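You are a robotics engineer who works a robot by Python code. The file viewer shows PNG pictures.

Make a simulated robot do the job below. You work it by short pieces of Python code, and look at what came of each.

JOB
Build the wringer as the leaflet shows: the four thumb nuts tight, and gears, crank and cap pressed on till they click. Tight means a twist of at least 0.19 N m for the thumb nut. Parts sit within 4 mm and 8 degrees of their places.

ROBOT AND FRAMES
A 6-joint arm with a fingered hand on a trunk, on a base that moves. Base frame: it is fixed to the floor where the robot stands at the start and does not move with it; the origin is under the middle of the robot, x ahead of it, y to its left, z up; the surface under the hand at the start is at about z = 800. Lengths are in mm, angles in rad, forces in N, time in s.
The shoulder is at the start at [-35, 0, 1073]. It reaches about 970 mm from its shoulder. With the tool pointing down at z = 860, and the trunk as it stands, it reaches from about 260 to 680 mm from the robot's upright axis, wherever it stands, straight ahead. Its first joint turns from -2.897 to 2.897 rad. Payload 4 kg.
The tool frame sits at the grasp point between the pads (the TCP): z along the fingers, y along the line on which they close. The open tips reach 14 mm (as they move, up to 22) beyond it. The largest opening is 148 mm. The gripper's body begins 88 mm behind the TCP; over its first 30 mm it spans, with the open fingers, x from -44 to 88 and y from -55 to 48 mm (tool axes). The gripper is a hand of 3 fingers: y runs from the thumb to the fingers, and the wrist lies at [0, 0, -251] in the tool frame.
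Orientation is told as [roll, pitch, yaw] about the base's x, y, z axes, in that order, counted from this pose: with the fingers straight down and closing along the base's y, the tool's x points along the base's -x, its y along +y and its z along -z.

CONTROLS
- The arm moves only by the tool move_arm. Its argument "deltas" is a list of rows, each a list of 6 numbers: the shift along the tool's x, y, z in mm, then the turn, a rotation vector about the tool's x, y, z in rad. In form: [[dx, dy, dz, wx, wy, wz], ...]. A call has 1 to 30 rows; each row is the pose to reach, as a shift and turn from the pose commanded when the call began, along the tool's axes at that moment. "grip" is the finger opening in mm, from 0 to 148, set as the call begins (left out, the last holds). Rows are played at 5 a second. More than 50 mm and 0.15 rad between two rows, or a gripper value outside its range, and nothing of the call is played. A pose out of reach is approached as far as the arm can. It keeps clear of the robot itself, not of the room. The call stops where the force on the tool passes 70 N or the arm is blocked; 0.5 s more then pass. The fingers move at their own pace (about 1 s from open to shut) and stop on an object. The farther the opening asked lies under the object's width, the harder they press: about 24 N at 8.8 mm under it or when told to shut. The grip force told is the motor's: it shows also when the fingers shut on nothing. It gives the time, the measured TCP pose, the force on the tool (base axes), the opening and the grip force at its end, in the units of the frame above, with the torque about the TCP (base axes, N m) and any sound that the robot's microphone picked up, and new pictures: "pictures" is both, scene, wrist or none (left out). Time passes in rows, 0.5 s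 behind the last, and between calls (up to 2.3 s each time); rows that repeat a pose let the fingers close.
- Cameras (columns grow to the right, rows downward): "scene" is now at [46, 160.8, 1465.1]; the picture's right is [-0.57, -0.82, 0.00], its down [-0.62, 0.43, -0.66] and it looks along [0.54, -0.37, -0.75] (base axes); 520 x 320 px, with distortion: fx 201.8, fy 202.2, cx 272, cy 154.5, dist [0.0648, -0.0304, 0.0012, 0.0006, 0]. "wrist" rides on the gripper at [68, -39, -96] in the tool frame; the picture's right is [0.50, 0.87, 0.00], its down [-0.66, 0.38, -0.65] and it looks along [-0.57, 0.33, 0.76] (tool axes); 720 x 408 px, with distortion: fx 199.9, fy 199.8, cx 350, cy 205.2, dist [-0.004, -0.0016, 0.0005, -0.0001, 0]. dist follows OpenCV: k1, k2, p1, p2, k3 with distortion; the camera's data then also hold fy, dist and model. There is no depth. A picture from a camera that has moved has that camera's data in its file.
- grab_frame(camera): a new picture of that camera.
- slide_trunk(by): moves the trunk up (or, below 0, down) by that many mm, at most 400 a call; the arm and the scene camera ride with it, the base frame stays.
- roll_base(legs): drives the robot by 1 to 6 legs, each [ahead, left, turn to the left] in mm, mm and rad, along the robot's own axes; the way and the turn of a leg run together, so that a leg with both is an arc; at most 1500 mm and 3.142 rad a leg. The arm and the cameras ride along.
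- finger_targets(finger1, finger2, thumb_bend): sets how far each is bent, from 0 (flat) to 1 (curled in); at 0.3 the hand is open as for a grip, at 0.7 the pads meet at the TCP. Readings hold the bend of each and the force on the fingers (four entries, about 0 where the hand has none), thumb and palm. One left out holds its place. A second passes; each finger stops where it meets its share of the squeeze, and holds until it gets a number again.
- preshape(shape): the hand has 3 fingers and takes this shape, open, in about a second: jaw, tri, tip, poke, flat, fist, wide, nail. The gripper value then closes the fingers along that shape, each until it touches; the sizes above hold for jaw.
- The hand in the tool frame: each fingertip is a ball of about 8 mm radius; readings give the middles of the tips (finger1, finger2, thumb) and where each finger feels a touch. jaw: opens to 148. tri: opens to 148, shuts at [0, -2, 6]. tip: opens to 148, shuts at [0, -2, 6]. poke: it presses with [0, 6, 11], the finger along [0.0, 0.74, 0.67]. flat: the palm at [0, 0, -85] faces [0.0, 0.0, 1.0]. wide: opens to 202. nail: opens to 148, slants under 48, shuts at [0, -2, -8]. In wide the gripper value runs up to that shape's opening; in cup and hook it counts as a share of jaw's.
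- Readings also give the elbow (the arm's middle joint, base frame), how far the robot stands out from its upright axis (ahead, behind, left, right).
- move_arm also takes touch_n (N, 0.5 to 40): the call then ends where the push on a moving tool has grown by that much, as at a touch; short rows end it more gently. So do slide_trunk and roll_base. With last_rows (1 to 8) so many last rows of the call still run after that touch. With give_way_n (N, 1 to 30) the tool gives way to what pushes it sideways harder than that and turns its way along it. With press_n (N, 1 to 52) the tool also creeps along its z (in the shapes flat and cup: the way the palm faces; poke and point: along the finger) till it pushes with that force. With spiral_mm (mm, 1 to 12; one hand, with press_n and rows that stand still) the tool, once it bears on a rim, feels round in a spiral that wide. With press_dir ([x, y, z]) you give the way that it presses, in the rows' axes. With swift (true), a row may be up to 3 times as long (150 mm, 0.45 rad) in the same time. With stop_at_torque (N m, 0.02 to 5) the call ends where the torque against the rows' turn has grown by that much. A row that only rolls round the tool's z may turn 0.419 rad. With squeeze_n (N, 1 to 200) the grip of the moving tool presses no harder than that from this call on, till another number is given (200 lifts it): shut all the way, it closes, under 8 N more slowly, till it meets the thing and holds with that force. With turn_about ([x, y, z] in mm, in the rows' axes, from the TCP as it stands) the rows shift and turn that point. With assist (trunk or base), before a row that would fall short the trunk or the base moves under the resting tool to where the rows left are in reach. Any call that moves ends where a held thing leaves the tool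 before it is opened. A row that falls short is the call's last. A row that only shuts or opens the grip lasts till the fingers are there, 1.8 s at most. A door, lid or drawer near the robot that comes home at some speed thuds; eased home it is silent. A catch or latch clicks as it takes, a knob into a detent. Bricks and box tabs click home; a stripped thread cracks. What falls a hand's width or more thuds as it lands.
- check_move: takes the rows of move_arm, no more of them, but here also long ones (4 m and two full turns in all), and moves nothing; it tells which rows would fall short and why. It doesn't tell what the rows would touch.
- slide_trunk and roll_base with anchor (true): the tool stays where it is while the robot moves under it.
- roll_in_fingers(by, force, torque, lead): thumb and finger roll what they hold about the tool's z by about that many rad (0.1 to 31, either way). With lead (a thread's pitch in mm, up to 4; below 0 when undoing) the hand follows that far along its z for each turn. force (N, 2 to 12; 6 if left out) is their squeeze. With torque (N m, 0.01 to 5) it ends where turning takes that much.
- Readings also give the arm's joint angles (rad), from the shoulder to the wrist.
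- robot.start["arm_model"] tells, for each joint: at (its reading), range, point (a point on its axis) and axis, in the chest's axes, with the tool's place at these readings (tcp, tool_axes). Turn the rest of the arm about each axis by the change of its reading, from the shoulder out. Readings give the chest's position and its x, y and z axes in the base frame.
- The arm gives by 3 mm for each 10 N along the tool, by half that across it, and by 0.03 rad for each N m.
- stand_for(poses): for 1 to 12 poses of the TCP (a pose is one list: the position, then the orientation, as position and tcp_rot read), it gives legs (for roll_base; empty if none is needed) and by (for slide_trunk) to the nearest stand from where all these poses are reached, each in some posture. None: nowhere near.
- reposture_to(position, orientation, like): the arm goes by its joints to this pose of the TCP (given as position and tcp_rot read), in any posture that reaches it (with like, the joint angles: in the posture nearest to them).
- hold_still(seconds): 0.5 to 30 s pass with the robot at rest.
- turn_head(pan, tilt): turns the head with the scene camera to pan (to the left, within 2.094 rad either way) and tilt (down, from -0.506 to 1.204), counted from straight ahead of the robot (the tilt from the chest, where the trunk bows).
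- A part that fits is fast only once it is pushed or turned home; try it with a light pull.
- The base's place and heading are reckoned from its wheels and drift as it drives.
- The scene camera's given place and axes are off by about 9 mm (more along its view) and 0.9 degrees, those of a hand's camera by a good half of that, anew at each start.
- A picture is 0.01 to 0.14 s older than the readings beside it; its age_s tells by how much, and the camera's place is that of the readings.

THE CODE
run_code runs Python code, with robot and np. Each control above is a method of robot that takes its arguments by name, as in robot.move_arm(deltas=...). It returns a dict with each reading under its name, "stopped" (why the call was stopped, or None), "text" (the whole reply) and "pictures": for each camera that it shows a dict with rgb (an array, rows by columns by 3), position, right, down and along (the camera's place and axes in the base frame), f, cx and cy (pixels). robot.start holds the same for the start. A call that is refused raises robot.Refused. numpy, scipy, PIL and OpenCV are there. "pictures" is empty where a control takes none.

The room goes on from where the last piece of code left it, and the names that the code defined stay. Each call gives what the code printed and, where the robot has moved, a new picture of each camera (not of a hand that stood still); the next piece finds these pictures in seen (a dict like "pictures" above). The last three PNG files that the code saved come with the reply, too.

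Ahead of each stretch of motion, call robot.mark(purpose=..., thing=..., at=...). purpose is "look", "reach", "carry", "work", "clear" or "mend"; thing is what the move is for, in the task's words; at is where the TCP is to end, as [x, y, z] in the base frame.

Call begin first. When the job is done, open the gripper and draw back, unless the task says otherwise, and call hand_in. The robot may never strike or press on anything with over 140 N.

Request:
begin()

```text
The code runs in /workdir/runs/start0.
time: 0.0
position: [339.1, 70.9, 1187.9]
tcp_rot: [0.0, -0.001, 0.0]
contact_force: [0.2, -0.1, 0.8]
moment: [0.01, -0.01, -0.05]
opening: 147.8
grip_force: 0.2
shape: jaw
bend: [0.3, 0.3, 0.3]
finger forces: [0.0, 0.1, 0.0, 0.0, 0.1, 0.0]
fingertips: [[71.8, 40.9, 5.8], [-71.0, 40.7, 6.4], [-0.9, -81.4, 6.7]]
joint angles: [-0.225, -0.182, 0.0, 1.721, -0.038, 1.438, -1.344]
elbow: [-3.3, -6.6, 1447.7]
trunk travel left (down, up): [-225.0, 92.0]
robot x, y, heading: [-1.9, 0.2, 0.001]
stands out: [421.0, 302.0, 358.0, 260.0]
chest position: [-64.5, -0.1, 1077.9]
chest axes: [[0.9857, 0.0, -0.1686], [0.0, 1.0, 0.0], [0.1686, 0.0, 0.9857]]
head pan, tilt: [-0.606, 0.853]
at 0 s; pictures: scene, wrist
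```

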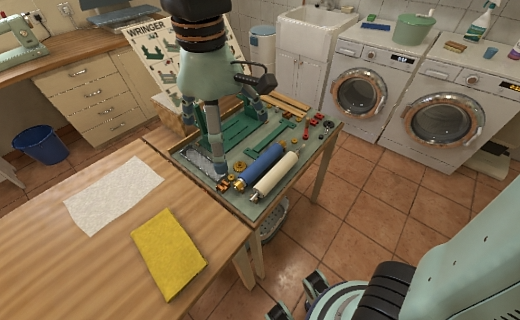

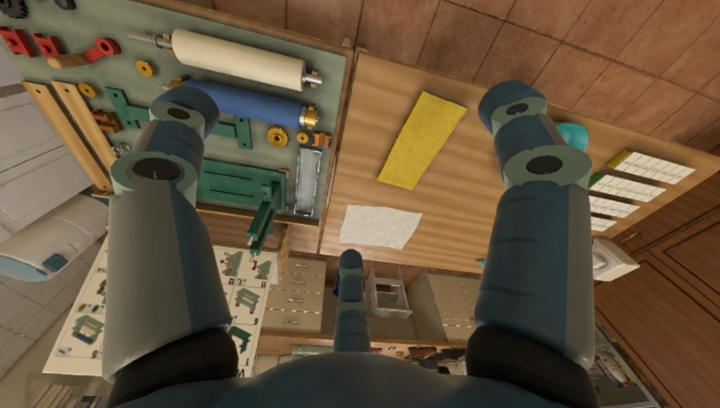

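```python
import cv2, os, json
from PIL import Image
print(os.getcwd())
s=robot.start
for k,v in s.items():
    if k not in('pictures','text'): print(k, v)
for c,p in s['pictures'].items():
    print(c,{k:v for k,v in p.items() if k!='rgb'})
def save(img,name,scale=1,box=None):
    a=img
    if box is not None:
        a=a[box[1]:box[3],box[0]:box[2]]
    a=cv2.resize(a,None,fx=scale,fy=scale,interpolation=cv2.INTER_CUBIC)
    Image.fromarray(a).save(name)
save(s['pictures']['scene']['rgb'],'a.png',5,(100,0,360,250))
save(s['pictures']['wrist']['rgb'],'b.png',3.5,(0,0,380,408))
```

```text
/workdir/runs/start0
stopped None
time 0.0
position [339.1, 70.9, 1187.9]
tcp_rot [0.0, -0.001, 0.0]
contact_force [0.2, -0.1, 0.8]
moment [0.01, -0.01, -0.05]
opening 147.8
grip_force 0.2
shape jaw
bend [0.3, 0.3, 0.3]
finger forces [0.0, 0.1, 0.0, 0.0, 0.1, 0.0]
fingertips [[71.8, 40.9, 5.8], [-71.0, 40.7, 6.4], [-0.9, -81.4, 6.7]]
joint angles [-0.225, -0.182, 0.0, 1.721, -0.038, 1.438, -1.344]
elbow [-3.3, -6.6, 1447.7]
trunk travel left (down, up) [-225.0, 92.0]
robot x, y, heading [-1.9, 0.2, 0.001]
stands out [421.0, 302.0, 358.0, 260.0]
chest position [-64.5, -0.1, 1077.9]
chest axes [[0.9857, 0.0, -0.1686], [0.0, 1.0, 0.0], [0.1686, 0.0, 0.9857]]
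head pan, tilt [-0.606, 0.853]
arm_model {'at': [-0.22567, -0.18169, 0.0, 1.72002, -0.03822, 1.4378, -1.34303], 'range': [[-2.86234, 2.86234], [-1.46608, 2.05949], [0.0, 0.0], [0.03491, 2.56563], [-2.86234, 2.86234], [-2.00713, 2.00713], [-3.00197, 3.00197]], 'point': [[30.0, 0.0, -167.5], [30.0, 0.0, 0.0], [10.2, -4.5, 110.5], [0.5, -6.8, 375.1], [107.1, 17.7, 416.7], [336.0, 70.3, 424.3], [347.8, 70.3, 355.3]], 'axis': [[0.0, 0.0, -1.0], [-0.2238, 0.9746, 0.0], [0.0, 0.0, 0.0], [-0.2238, 0.9746, 0.0], [0.9741, 0.2237, 0.0324], [-0.2224, 0.9742, -0.0381], [0.1689, 0.0, -0.9856]], 'slides': [False, False, False, False, False, False, False], 'tcp': [378.3, 70.3, 177.2], 'tool_axes': [[-0.9856, 0.0001, -0.1689], [0.0001, 1.0, 0.0], [0.1689, 0.0, -0.9856]]}
scene {'position': array([  46. ,  160.8, 1465.1]), 'right': array([-0.5695, -0.822 ,  0.    ]), 'down': array([-0.6192,  0.429 , -0.6577]), 'along': array([ 0.5406, -0.3745, -0.7533]), 'f': 201.8, 'cx': 272.0, 'cy': 154.5, 'fy': 202.2, 'dist': array([ 0.0648, -0.0304,  0.0012,  0.0006,  0.    ]), 'model': 'radial', 'age_s': 0.021}
wrist {'position': array([ 270. ,   31.2, 1285. ]), 'right': array([-4.999e-01,  8.661e-01,  3.000e-04]), 'down': array([0.6556, 0.3781, 0.6536]), 'along': array([ 0.5659,  0.327 , -0.7568]), 'f': 199.9, 'cx': 350.0, 'cy': 205.2, 'fy': 199.8, 'dist': array([-0.004 , -0.0016,  0.0005, -0.0001,  0.    ]), 'model': 'radial', 'age_s': 0.034}
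at 0 s; pictures: a.png, b.png
```

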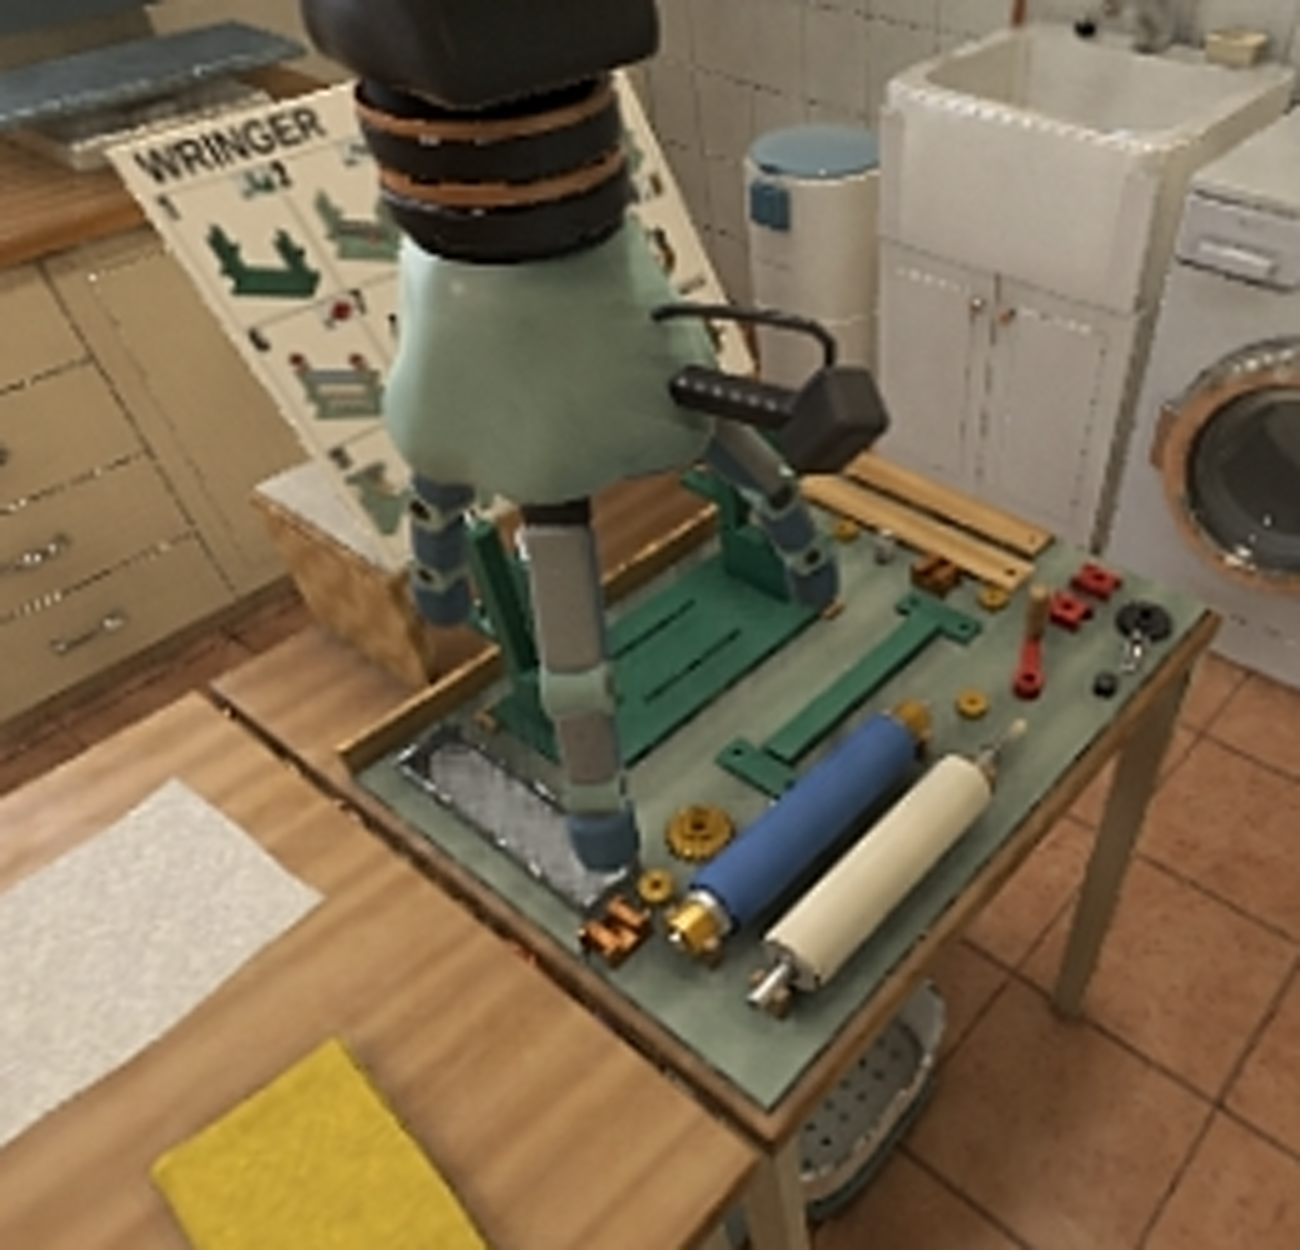

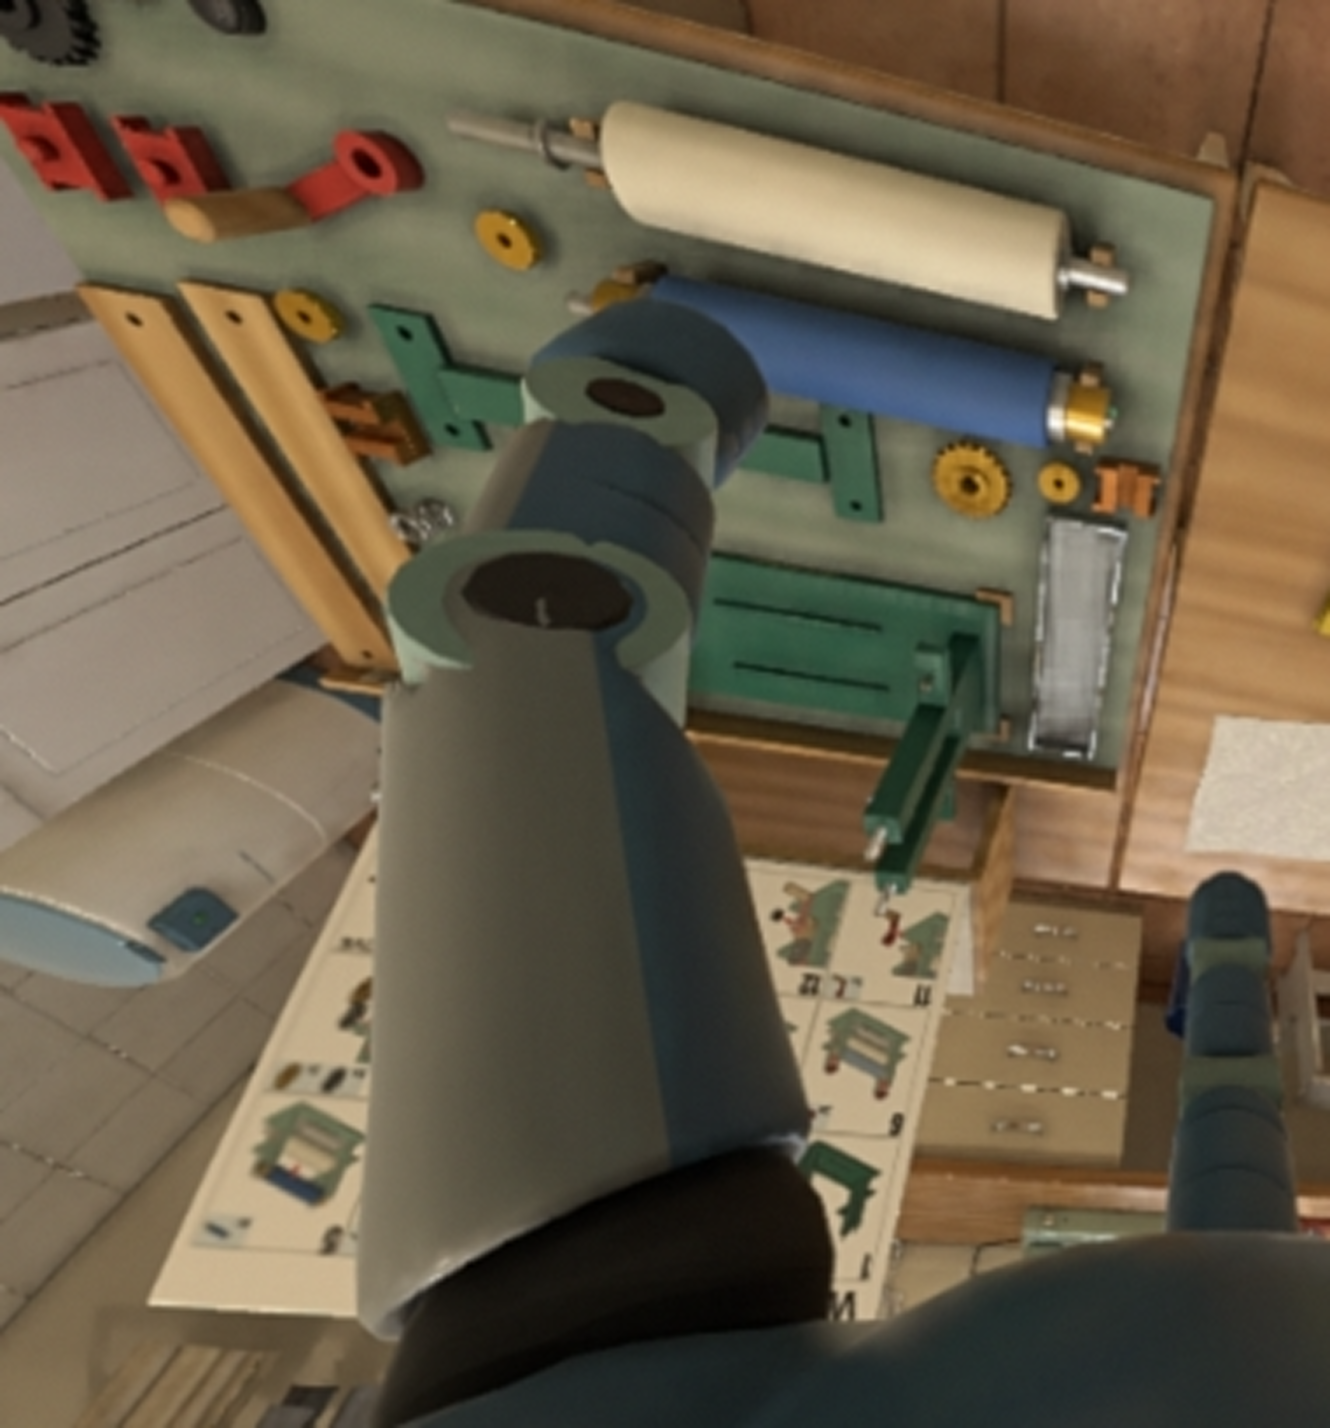

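```python
from scipy.spatial.transform import Rotation as Rot
def camR(p): return np.array([p['right'],p['down'],p['along']]).T
def Kmat(p): return np.array([[p['f'],0,p['cx']],[0,p.get('fy',p['f']),p['cy']],[0,0,1.]])
def ray(p,u,v):
    x=cv2.undistortPointsIter(np.array([[[u,v]]],float),Kmat(p),np.array(p['dist'],float),None,None,(3,50,1e-9))[0,0]
    d=camR(p)@np.array([x[0],x[1],1.]); return d/np.linalg.norm(d)
def onz(p,u,v,z):
    d=ray(p,u,v); o=np.array(p['position'],float); return o+d*(z-o[2])/d[2]
def proj(p,X):
    X=np.atleast_2d(np.array(X,float)); Xc=(X-np.array(p['position']))@camR(p)
    uv,_=cv2.projectPoints(Xc,np.zeros(3),np.zeros(3),Kmat(p),np.array(p['dist'],float))
    return uv[:,0,:]
def tri(obs):
    A=np.zeros((3,3));b=np.zeros(3)
    for p,u,v in obs:
        d=ray(p,u,v);M=np.eye(3)-np.outer(d,d);A+=M;b+=M@np.array(p['position'])
    X=np.linalg.solve(A,b)
    return X,[np.round(proj(p,X)[0]-[u,v],1) for p,u,v in obs]
np.set_printoptions(precision=1,suppress=True,linewidth=160)
S0=s['pictures']['scene'];W0=s['pictures']['wrist']
def a(u,v): return (S0,100+(u+.5)/5-.5,(v+.5)/5-.5)
def b(u,v): return (W0,(u+.5)/3.5-.5,(v+.5)/3.5-.5)
for n,pa,pb in [('gearY',(699,826),(970,485)),('nut',(656,884),(1058,484)),('nut2',(971,702),(505,240)),('nut3',(994,595),(305,316)),('matcorner',(770,1108),(1213,200)),('crankhub',(1028,680),(367,163)),('hole',(737,752),(856,505)),('slat hole',(1033,540),(134,318)),('leaflet TL',(105,150),(880,1330))]:
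    print(n,*tri([a(*pa),b(*pb)]))
def ortho(p,z,x0,x1,y0,y1,sc=2):
    # image up = +x, left = +y
    xs=np.arange(x1,x0,-1/sc);ys=np.arange(y1,y0,-1/sc)
    Y,X=np.meshgrid(ys,xs);P=np.stack([X.ravel(),Y.ravel(),np.full(X.size,z)],1)
    Xc=(P-np.array(p['position']))@camR(p)
    x=Xc[:,0]/Xc[:,2];y=Xc[:,1]/Xc[:,2];k1,k2,p1,p2,k3=p['dist'];r2=x*x+y*y
    f=1+k1*r2+k2*r2**2+k3*r2**3
    xd=x*f+2*p1*x*y+p2*(r2+2*x*x);yd=y*f+p1*(r2+2*y*y)+2*p2*x*y
    u=(xd*p['f']+p['cx']);v=(yd*p['fy']+p['cy'])
    bad=(Xc[:,2]<=0)|(r2>(3.0 if p['rgb'].shape[1]==520 else 6));u[bad]=-10
    return cv2.remap(p['rgb'],u.reshape(X.shape).astype(np.float32),v.reshape(X.shape).astype(np.float32),cv2.INTER_CUBIC)
def grid(img,x0,x1,y0,y1,sc,step=50):
    img=img.copy();ov=img.copy()
    for x in np.arange(np.ceil(x0/step)*step,x1,step):
        r=int(round((x1-x)*sc));cv2.line(ov,(0,r),(img.shape[1],r),(255,255,255),1)
    for y in np.arange(np.ceil(y0/step)*step,y1,step):
        c=int(round((y1-y)*sc));cv2.line(ov,(c,0),(c,img.shape[0]),(255,255,255),1)
    img=cv2.addWeighted(img,.75,ov,.25,0)
    for x in np.arange(np.ceil(x0/step)*step,x1,step):
        r=int(round((x1-x)*sc));cv2.putText(img,'%d'%x,(2,r-2),0,.45,(255,255,0),1)
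    for y in np.arange(np.ceil(y0/step)*step,y1,step):
        c=int(round((y1-y)*sc));cv2.putText(img,'%d'%y,(c+2,12),0,.45,(0,255,255),1)
    return img
def osave(p,z,box,sc,name,step=50):
    Image.fromarray(grid(ortho(p,z,*box,sc),*box,sc,step)).save(name)
osave(S0,800,(150,900,-750,150),1.4,'a.png')
osave(W0,800,(150,900,-750,150),1.4,'b.png')
```

```text
gearY [509.1 -15.7 852.3] [array([1.8, 0.3]), array([1.7, 2.9])]
nut [488.1  33.  838.6] [array([2.1, 0.4]), array([1.5, 3.3])]
nut2 [ 484.9 -253.4  873.2] [array([ 0., -0.]), array([0.2, 0. ])]
nut3 [ 580.5 -355.2  871.2] [array([-0.3,  0.6]), array([-2.6,  0. ])]
matcorner [306.1  47.5 810.6] [array([ 1.9, -0.1]), array([1.7, 3.4])]
crankhub [ 487.9 -320.1  859.4] [array([-0.,  0.]), array([-0.1, -0. ])]
hole [549.3 -72.9 865.6] [array([1.5, 0.1]), array([1.9, 2.4])]
slat hole [ 656.5 -475.2  837.1] [array([-0.1,  0.5]), array([-1.8,  0.4])]
leaflet TL [ 997.   143.4 1198.2] [array([-0.5,  3.5]), array([-4.2,  4.5])]
at 0 s; pictures: a.png, b.png
```

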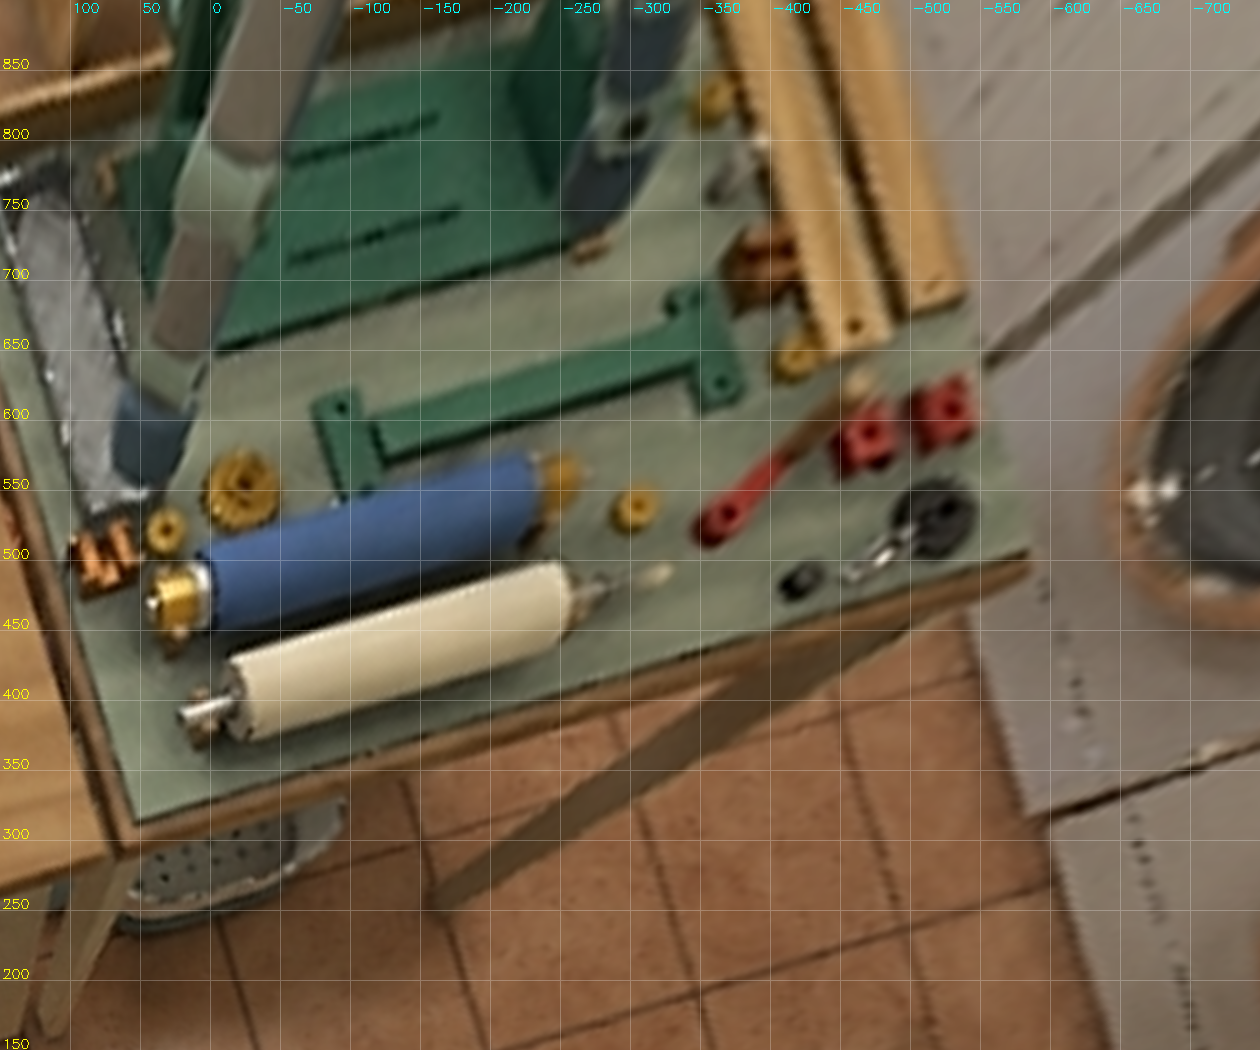

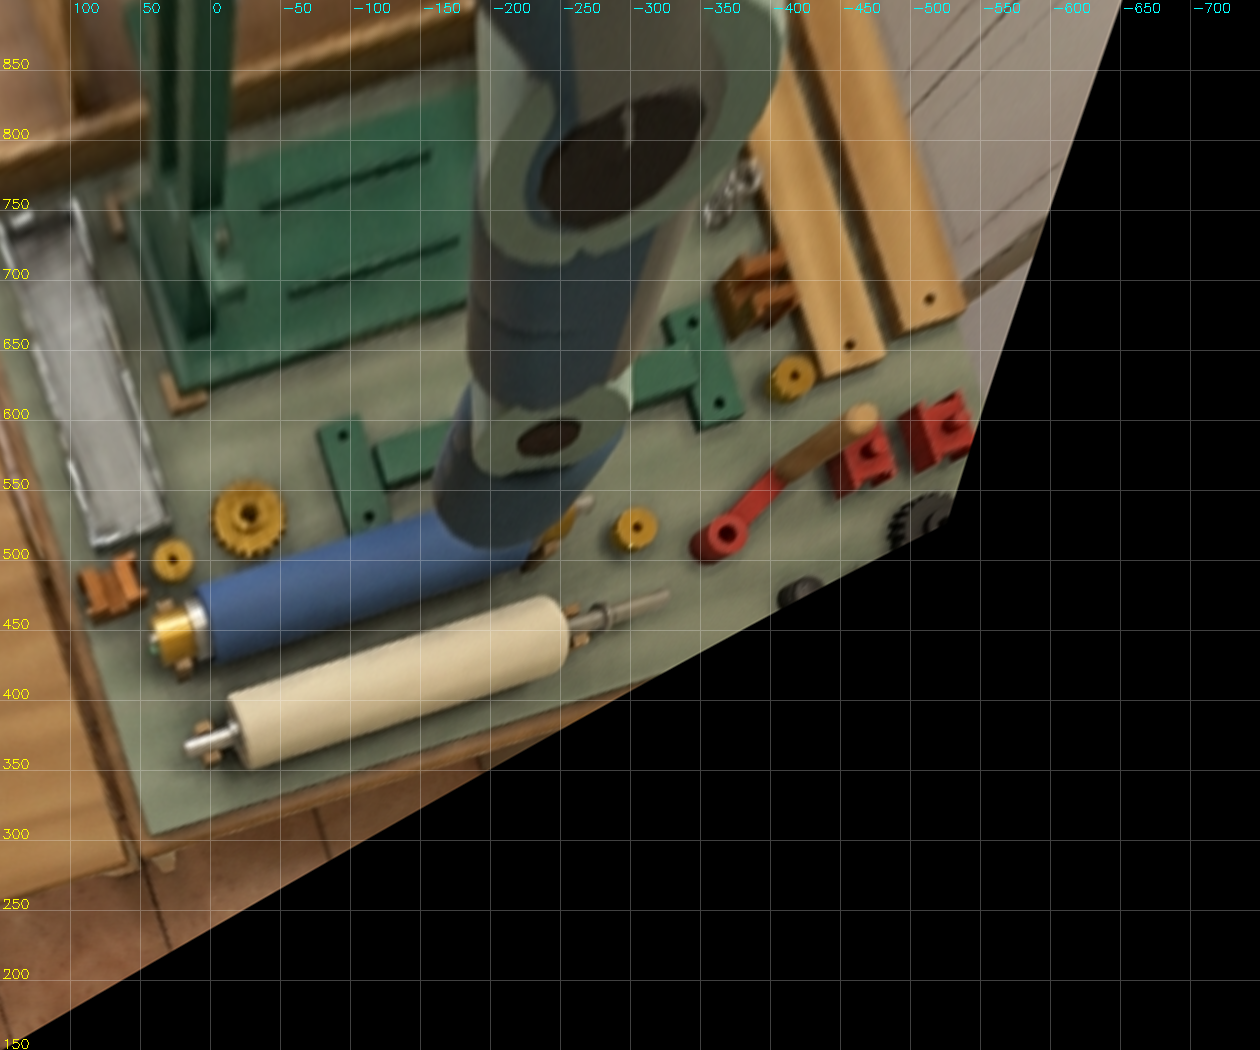

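```python
osave(S0,0,(-300,1100,-900,500),0.8,'a.png',100)
save(S0['rgb'],'b.png',4,(200,120,520,320))
th=np.radians(17)
for P in ([[750,-80,1000,0,0,th]],[[750,-80,1000,0,0,th],[520,-520,820,0,0,th],[480,70,820,0,0,th],[800,-400,820,0,0,th],[400,-130,830,0,0,th]]):
    r=robot.stand_for(poses=P);print(r)
```

```text
{'stopped': None, 'text': 'legs: [[225.0, -300.0, 0.0]]\nby: 0.0', 'legs': [[225.0, -300.0, 0.0]], 'by': 0.0, 'pictures': {}}
{'stopped': None, 'text': 'legs: [[225.0, -375.0, 0.0]]\nby: 0.0', 'legs': [[225.0, -375.0, 0.0]], 'by': 0.0, 'pictures': {}}
at 0 s; pictures: scene, wrist, a.png, b.png
```

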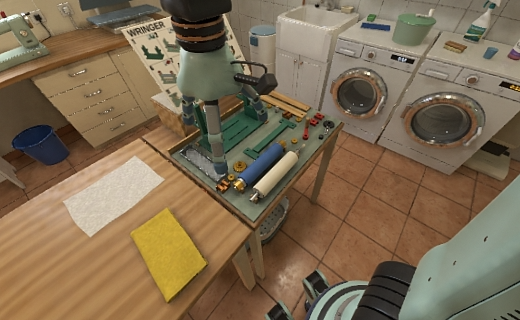

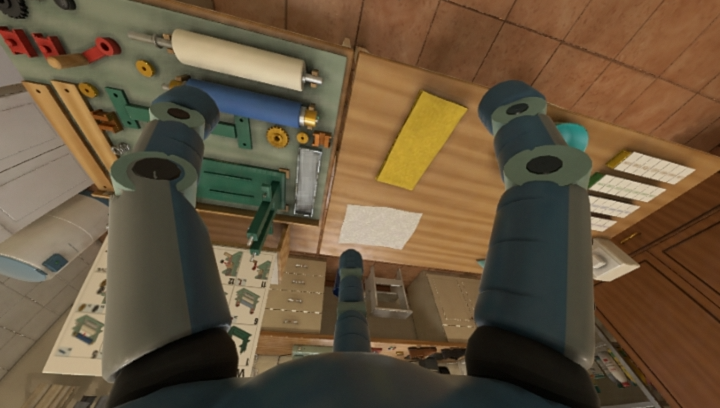

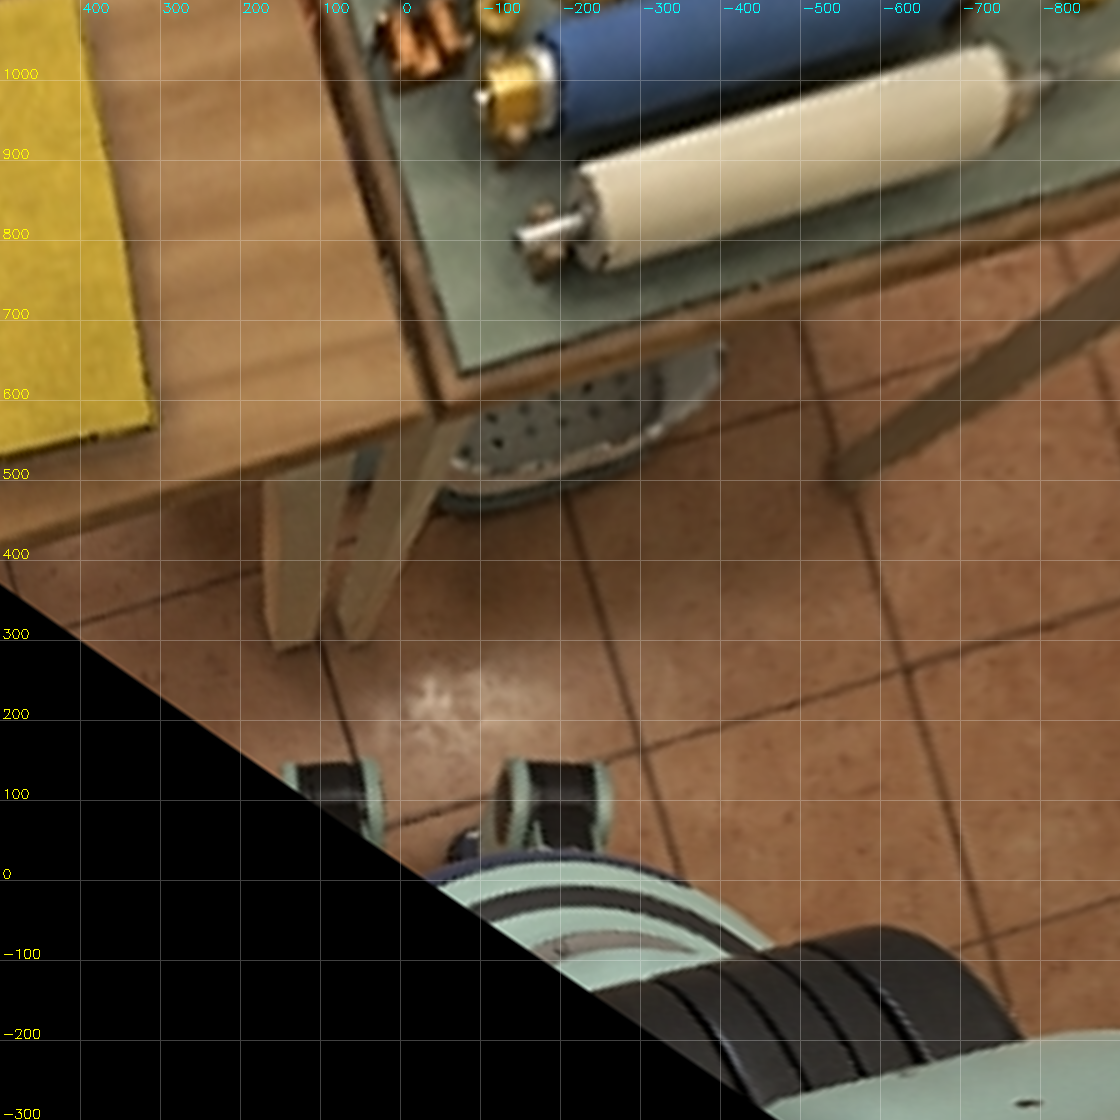

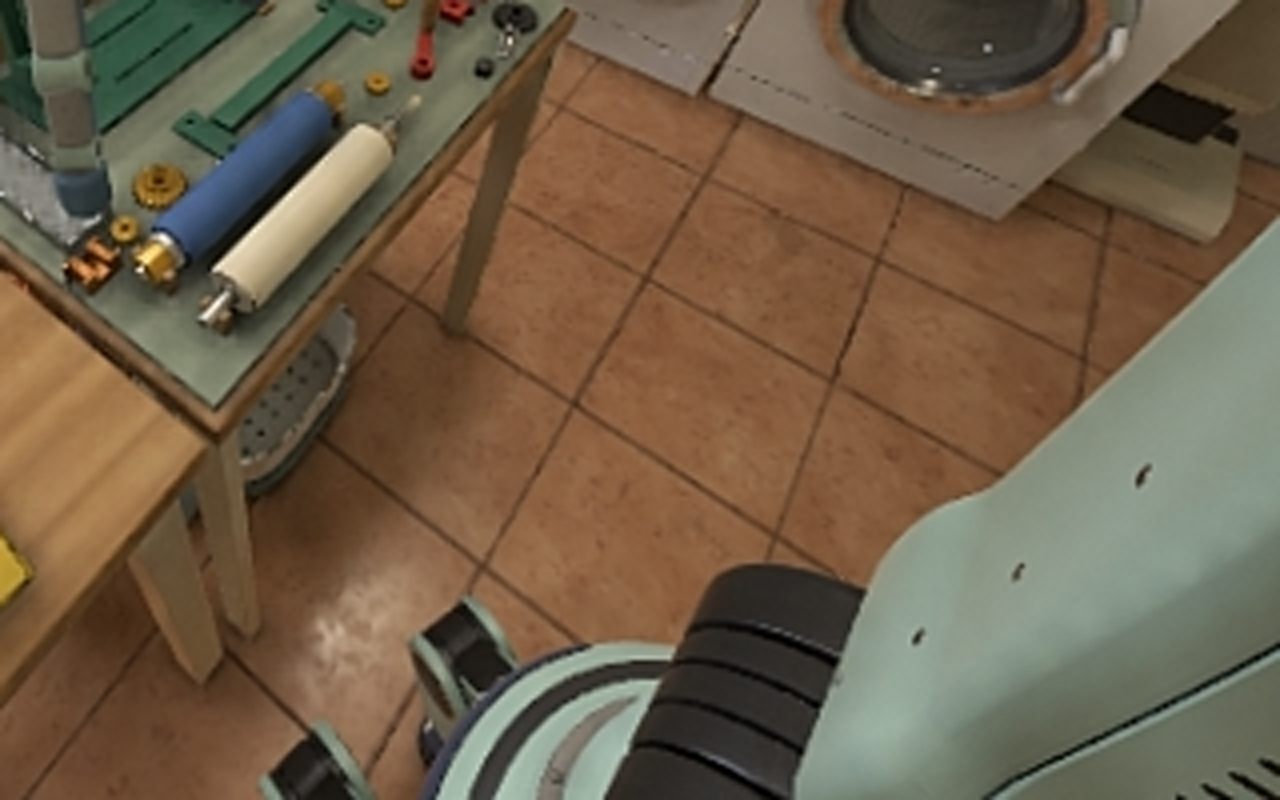

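```python
robot.mark(purpose='look',thing='floor in front of the table',at=[339,71,1188])
r=robot.turn_head(pan=0.0,tilt=1.2)
print(r['text'])
S1=r['pictures']['scene'];print({k:v for k,v in S1.items() if k!='rgb'})
save(S1['rgb'],'a.png',2.5)
```

```text
time: 1.4
position: [339.1, 71.0, 1187.9]
tcp_rot: [0.0, -0.001, 0.0]
contact_force: [0.7, -0.3, -0.4]
moment: [-0.04, -0.01, 0.01]
opening: 147.8
grip_force: 0.0
shape: jaw
bend: [0.3, 0.3, 0.3]
finger forces: [0.0, 0.0, 0.1, 0.1, 0.0, 0.0]
fingertips: [[71.8, 40.9, 5.8], [-71.0, 40.7, 6.4], [-0.9, -81.4, 6.7]]
joint angles: [-0.225, -0.182, 0.0, 1.721, -0.038, 1.438, -1.344]
elbow: [-3.3, -6.6, 1447.7]
trunk travel left (down, up): [-225.0, 92.0]
robot x, y, heading: [-1.9, 0.2, 0.001]
stands out: [421.0, 302.0, 335.0, 260.0]
chest position: [-64.5, -0.1, 1077.9]
chest axes: [[0.9857, 0.0, -0.1686], [0.0, 1.0, 0.0], [0.1686, 0.0, 0.9857]]
head pan, tilt: [0.002, 1.201]
{'position': array([  35.4,  210.1, 1439.3]), 'right': array([ 0., -1.,  0.]), 'down': array([-0.9, -0. , -0.4]), 'along': array([ 0.4,  0. , -0.9]), 'f': 201.8, 'cx': 272.0, 'cy': 154.5, 'fy': 202.2, 'dist': array([ 0.1, -0. ,  0. ,  0. ,  0. ]), 'model': 'radial', 'age_s': 0.019}
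at 1 s; pictures: scene, wrist, a.png
```

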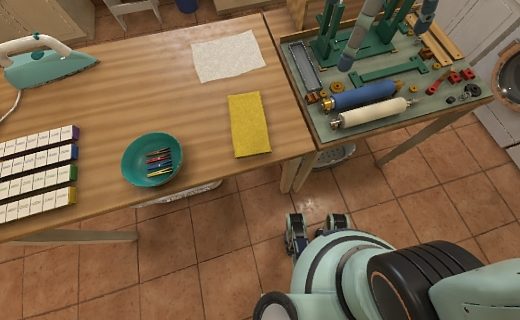

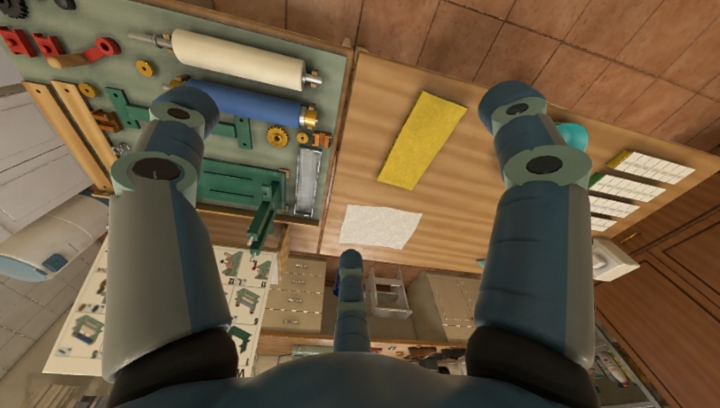

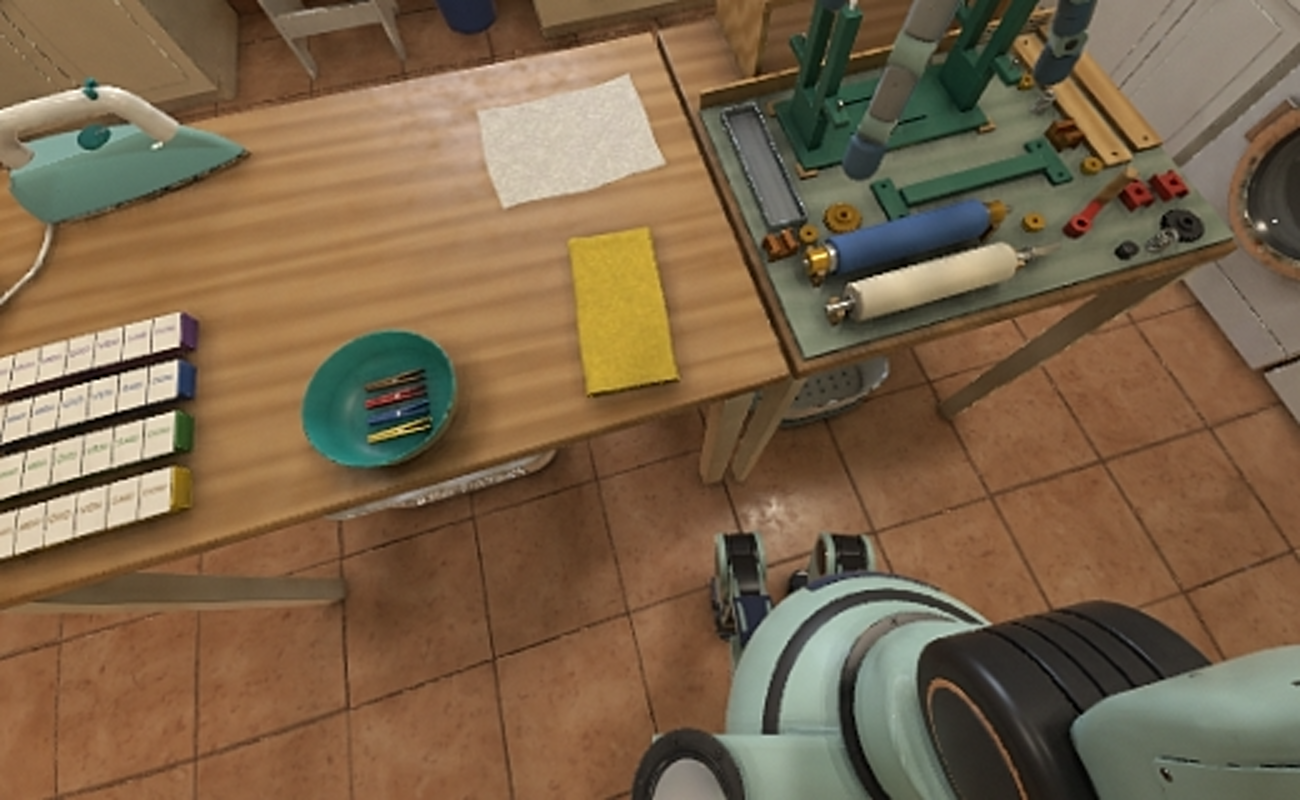

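```python
np.set_printoptions(precision=3,suppress=True,linewidth=170)
TH=np.radians(17)
def Rz(a): return Rot.from_euler('z',a).as_matrix()
def Rx(a): return Rot.from_euler('x',a).as_matrix()
def Ry(a): return Rot.from_euler('y',a).as_matrix()
RT=Rz(TH)
def leg_to(cur,goal):
    ph=goal[2]-cur[2]; d=Rz(-cur[2])[:2,:2]@(np.array(goal[:2])-np.array(cur[:2]))
    if abs(ph)<1e-4: return [float(d[0]),float(d[1]),float(ph)]
    V=np.array([[np.sin(ph),-(1-np.cos(ph))],[1-np.cos(ph),np.sin(ph)]])/ph
    a_=np.linalg.solve(V,d); return [float(a_[0]),float(a_[1]),float(ph)]
g=RT@np.array([120,-390,0])
leg=leg_to(r['robot x, y, heading'],[g[0],g[1],TH]);print(g,leg)
robot.mark(purpose='reach',thing='stand in front of the wringer parts',at=list(g+RT@np.array([341,71,1188])))
r=robot.roll_base(legs=[leg]);print(r['text'])
robot.mark(purpose='look',thing='leaflet and parts',at=r['position'])
r=robot.turn_head(pan=-0.25,tilt=0.75)
S2=r['pictures']['scene'];print({k:v for k,v in S2.items() if k!='rgb'})
save(S2['rgb'],'a.png',2.5)
```

```text
[ 228.782 -337.874    0.   ] [178.64305127685236, -369.89294312247426, 0.29570597283903605]
time: 5.3
position: [532.7, -164.4, 1188.8]
tcp_rot: [-0.001, -0.001, 0.29]
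contact_force: [0.7, -0.1, 0.3]
moment: [-0.02, 0.02, -0.01]
opening: 147.8
grip_force: 0.2
shape: jaw
bend: [0.3, 0.3, 0.3]
finger forces: [0.0, 0.0, 0.0, 0.0, 0.1, 0.1]
fingertips: [[71.8, 40.9, 5.8], [-71.0, 40.7, 6.4], [-0.9, -81.4, 6.7]]
joint angles: [-0.225, -0.182, 0.0, 1.721, -0.038, 1.438, -1.344]
elbow: [231.8, -338.8, 1446.3]
trunk travel left (down, up): [-225.0, 92.0]
robot x, y, heading: [230.3, -332.0, 0.293]
stands out: [421.0, 302.0, 335.0, 260.0]
chest position: [167.1, -348.4, 1077.2]
chest axes: [[0.9441, 0.2833, -0.1686], [-0.2874, 0.9578, -0.0004], [0.1613, 0.0488, 0.9857]]
head pan, tilt: [0.002, 1.201]
{'position': array([ 237.4, -132. , 1474.1]), 'right': array([ 0.042, -0.999,  0.   ]), 'down': array([-0.683, -0.029, -0.73 ]), 'along': array([ 0.73 ,  0.03 , -0.683]), 'f': 201.8, 'cx': 272.0, 'cy': 154.5, 'fy': 202.2, 'dist': array([ 0.065, -0.03 ,  0.001,  0.001,  0.   ]), 'model': 'radial', 'age_s': 0.037}
at 7 s; pictures: scene, wrist, a.png
```

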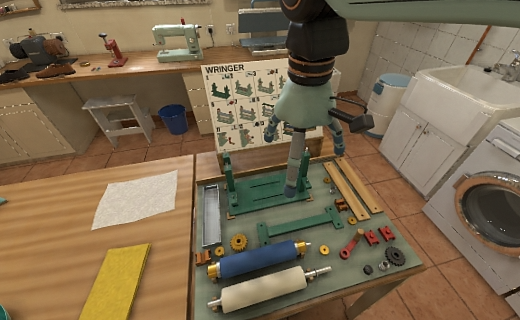

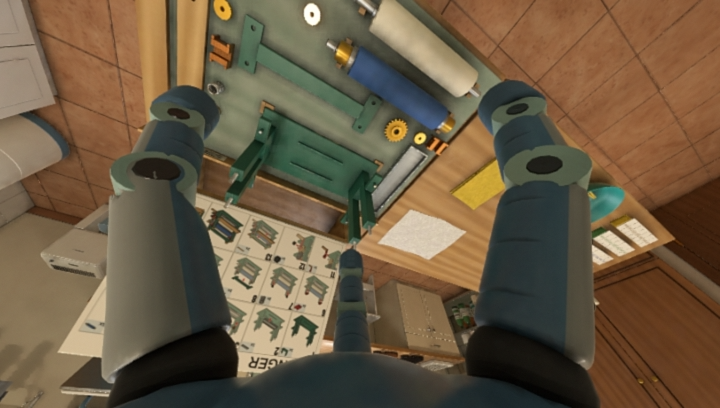

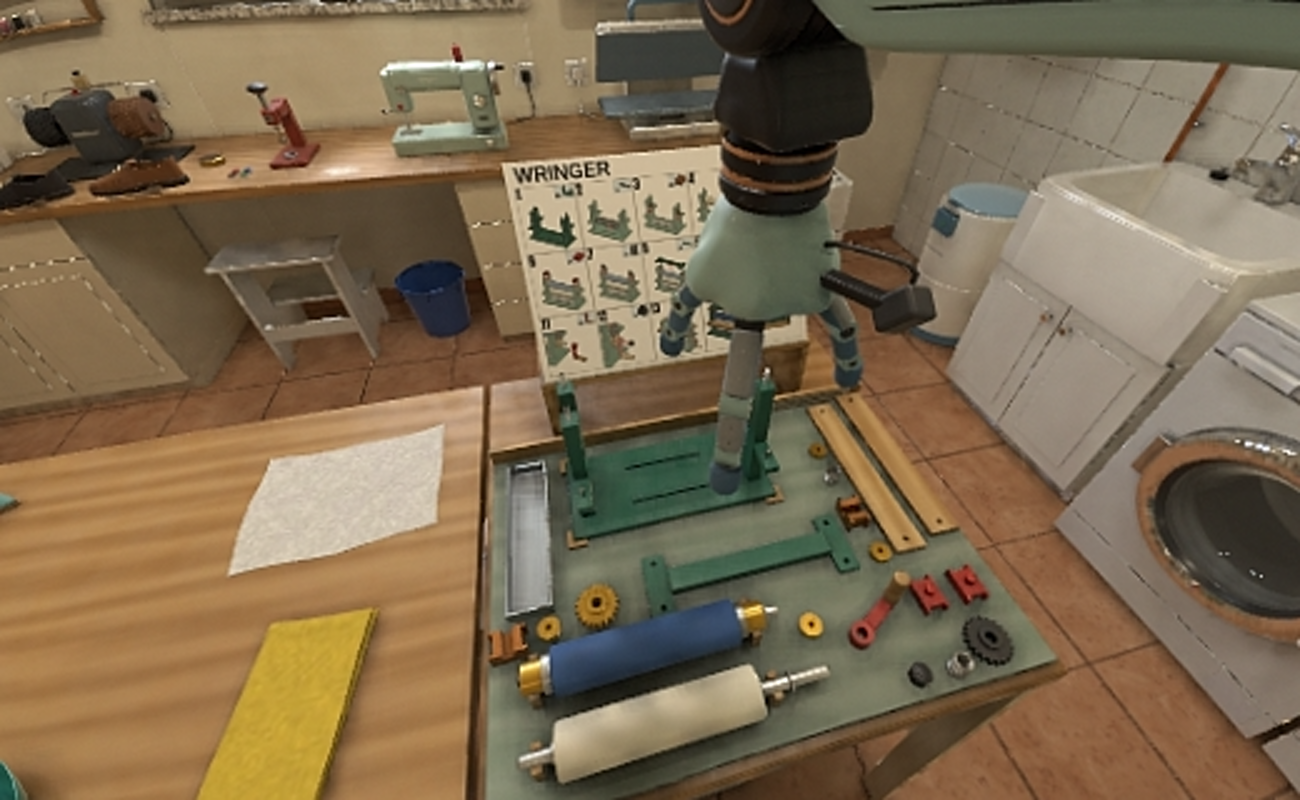

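```python
def toT(p):
    q=dict(p)
    for k in('position','right','down','along'): q[k]=RT.T@np.array(p[k],float)
    return q
S0=toT(s['pictures']['scene']);W0=toT(s['pictures']['wrist']);S1t=toT(S1);S2t=toT(S2);W2=toT(seen['wrist'])
def crop(p,box,sc,name,step=10):
    im=p['rgb'][box[1]:box[3],box[0]:box[2]]
    im=cv2.resize(im,None,fx=sc,fy=sc,interpolation=cv2.INTER_CUBIC).copy()
    if step:
        for u in range((box[0]//step+1)*step,box[2],step):
            c=int((u-box[0]+.5)*sc);cv2.line(im,(c,0),(c,6),(0,255,255),1)
            if u%(2*step)==0: cv2.putText(im,str(u),(c-12,18),0,.4,(0,255,255),1)
        for v in range((box[1]//step+1)*step,box[3],step):
            c=int((v-box[1]+.5)*sc);cv2.line(im,(0,c),(6,c),(0,255,255),1)
            if v%(2*step)==0: cv2.putText(im,str(v),(8,c+4),0,.4,(0,255,255),1)
    Image.fromarray(im).save(name)
    def f(u,v): return (p,box[0]+(u+.5)/sc-.5,box[1]+(v+.5)/sc-.5)
    return f
fa=crop(S2t,(180,50,440,320),5,'a.png')
fb=crop(W2,(40,0,500,408),3,'b.png')
```

```text
at 7 s; pictures: a.png, b.png
```

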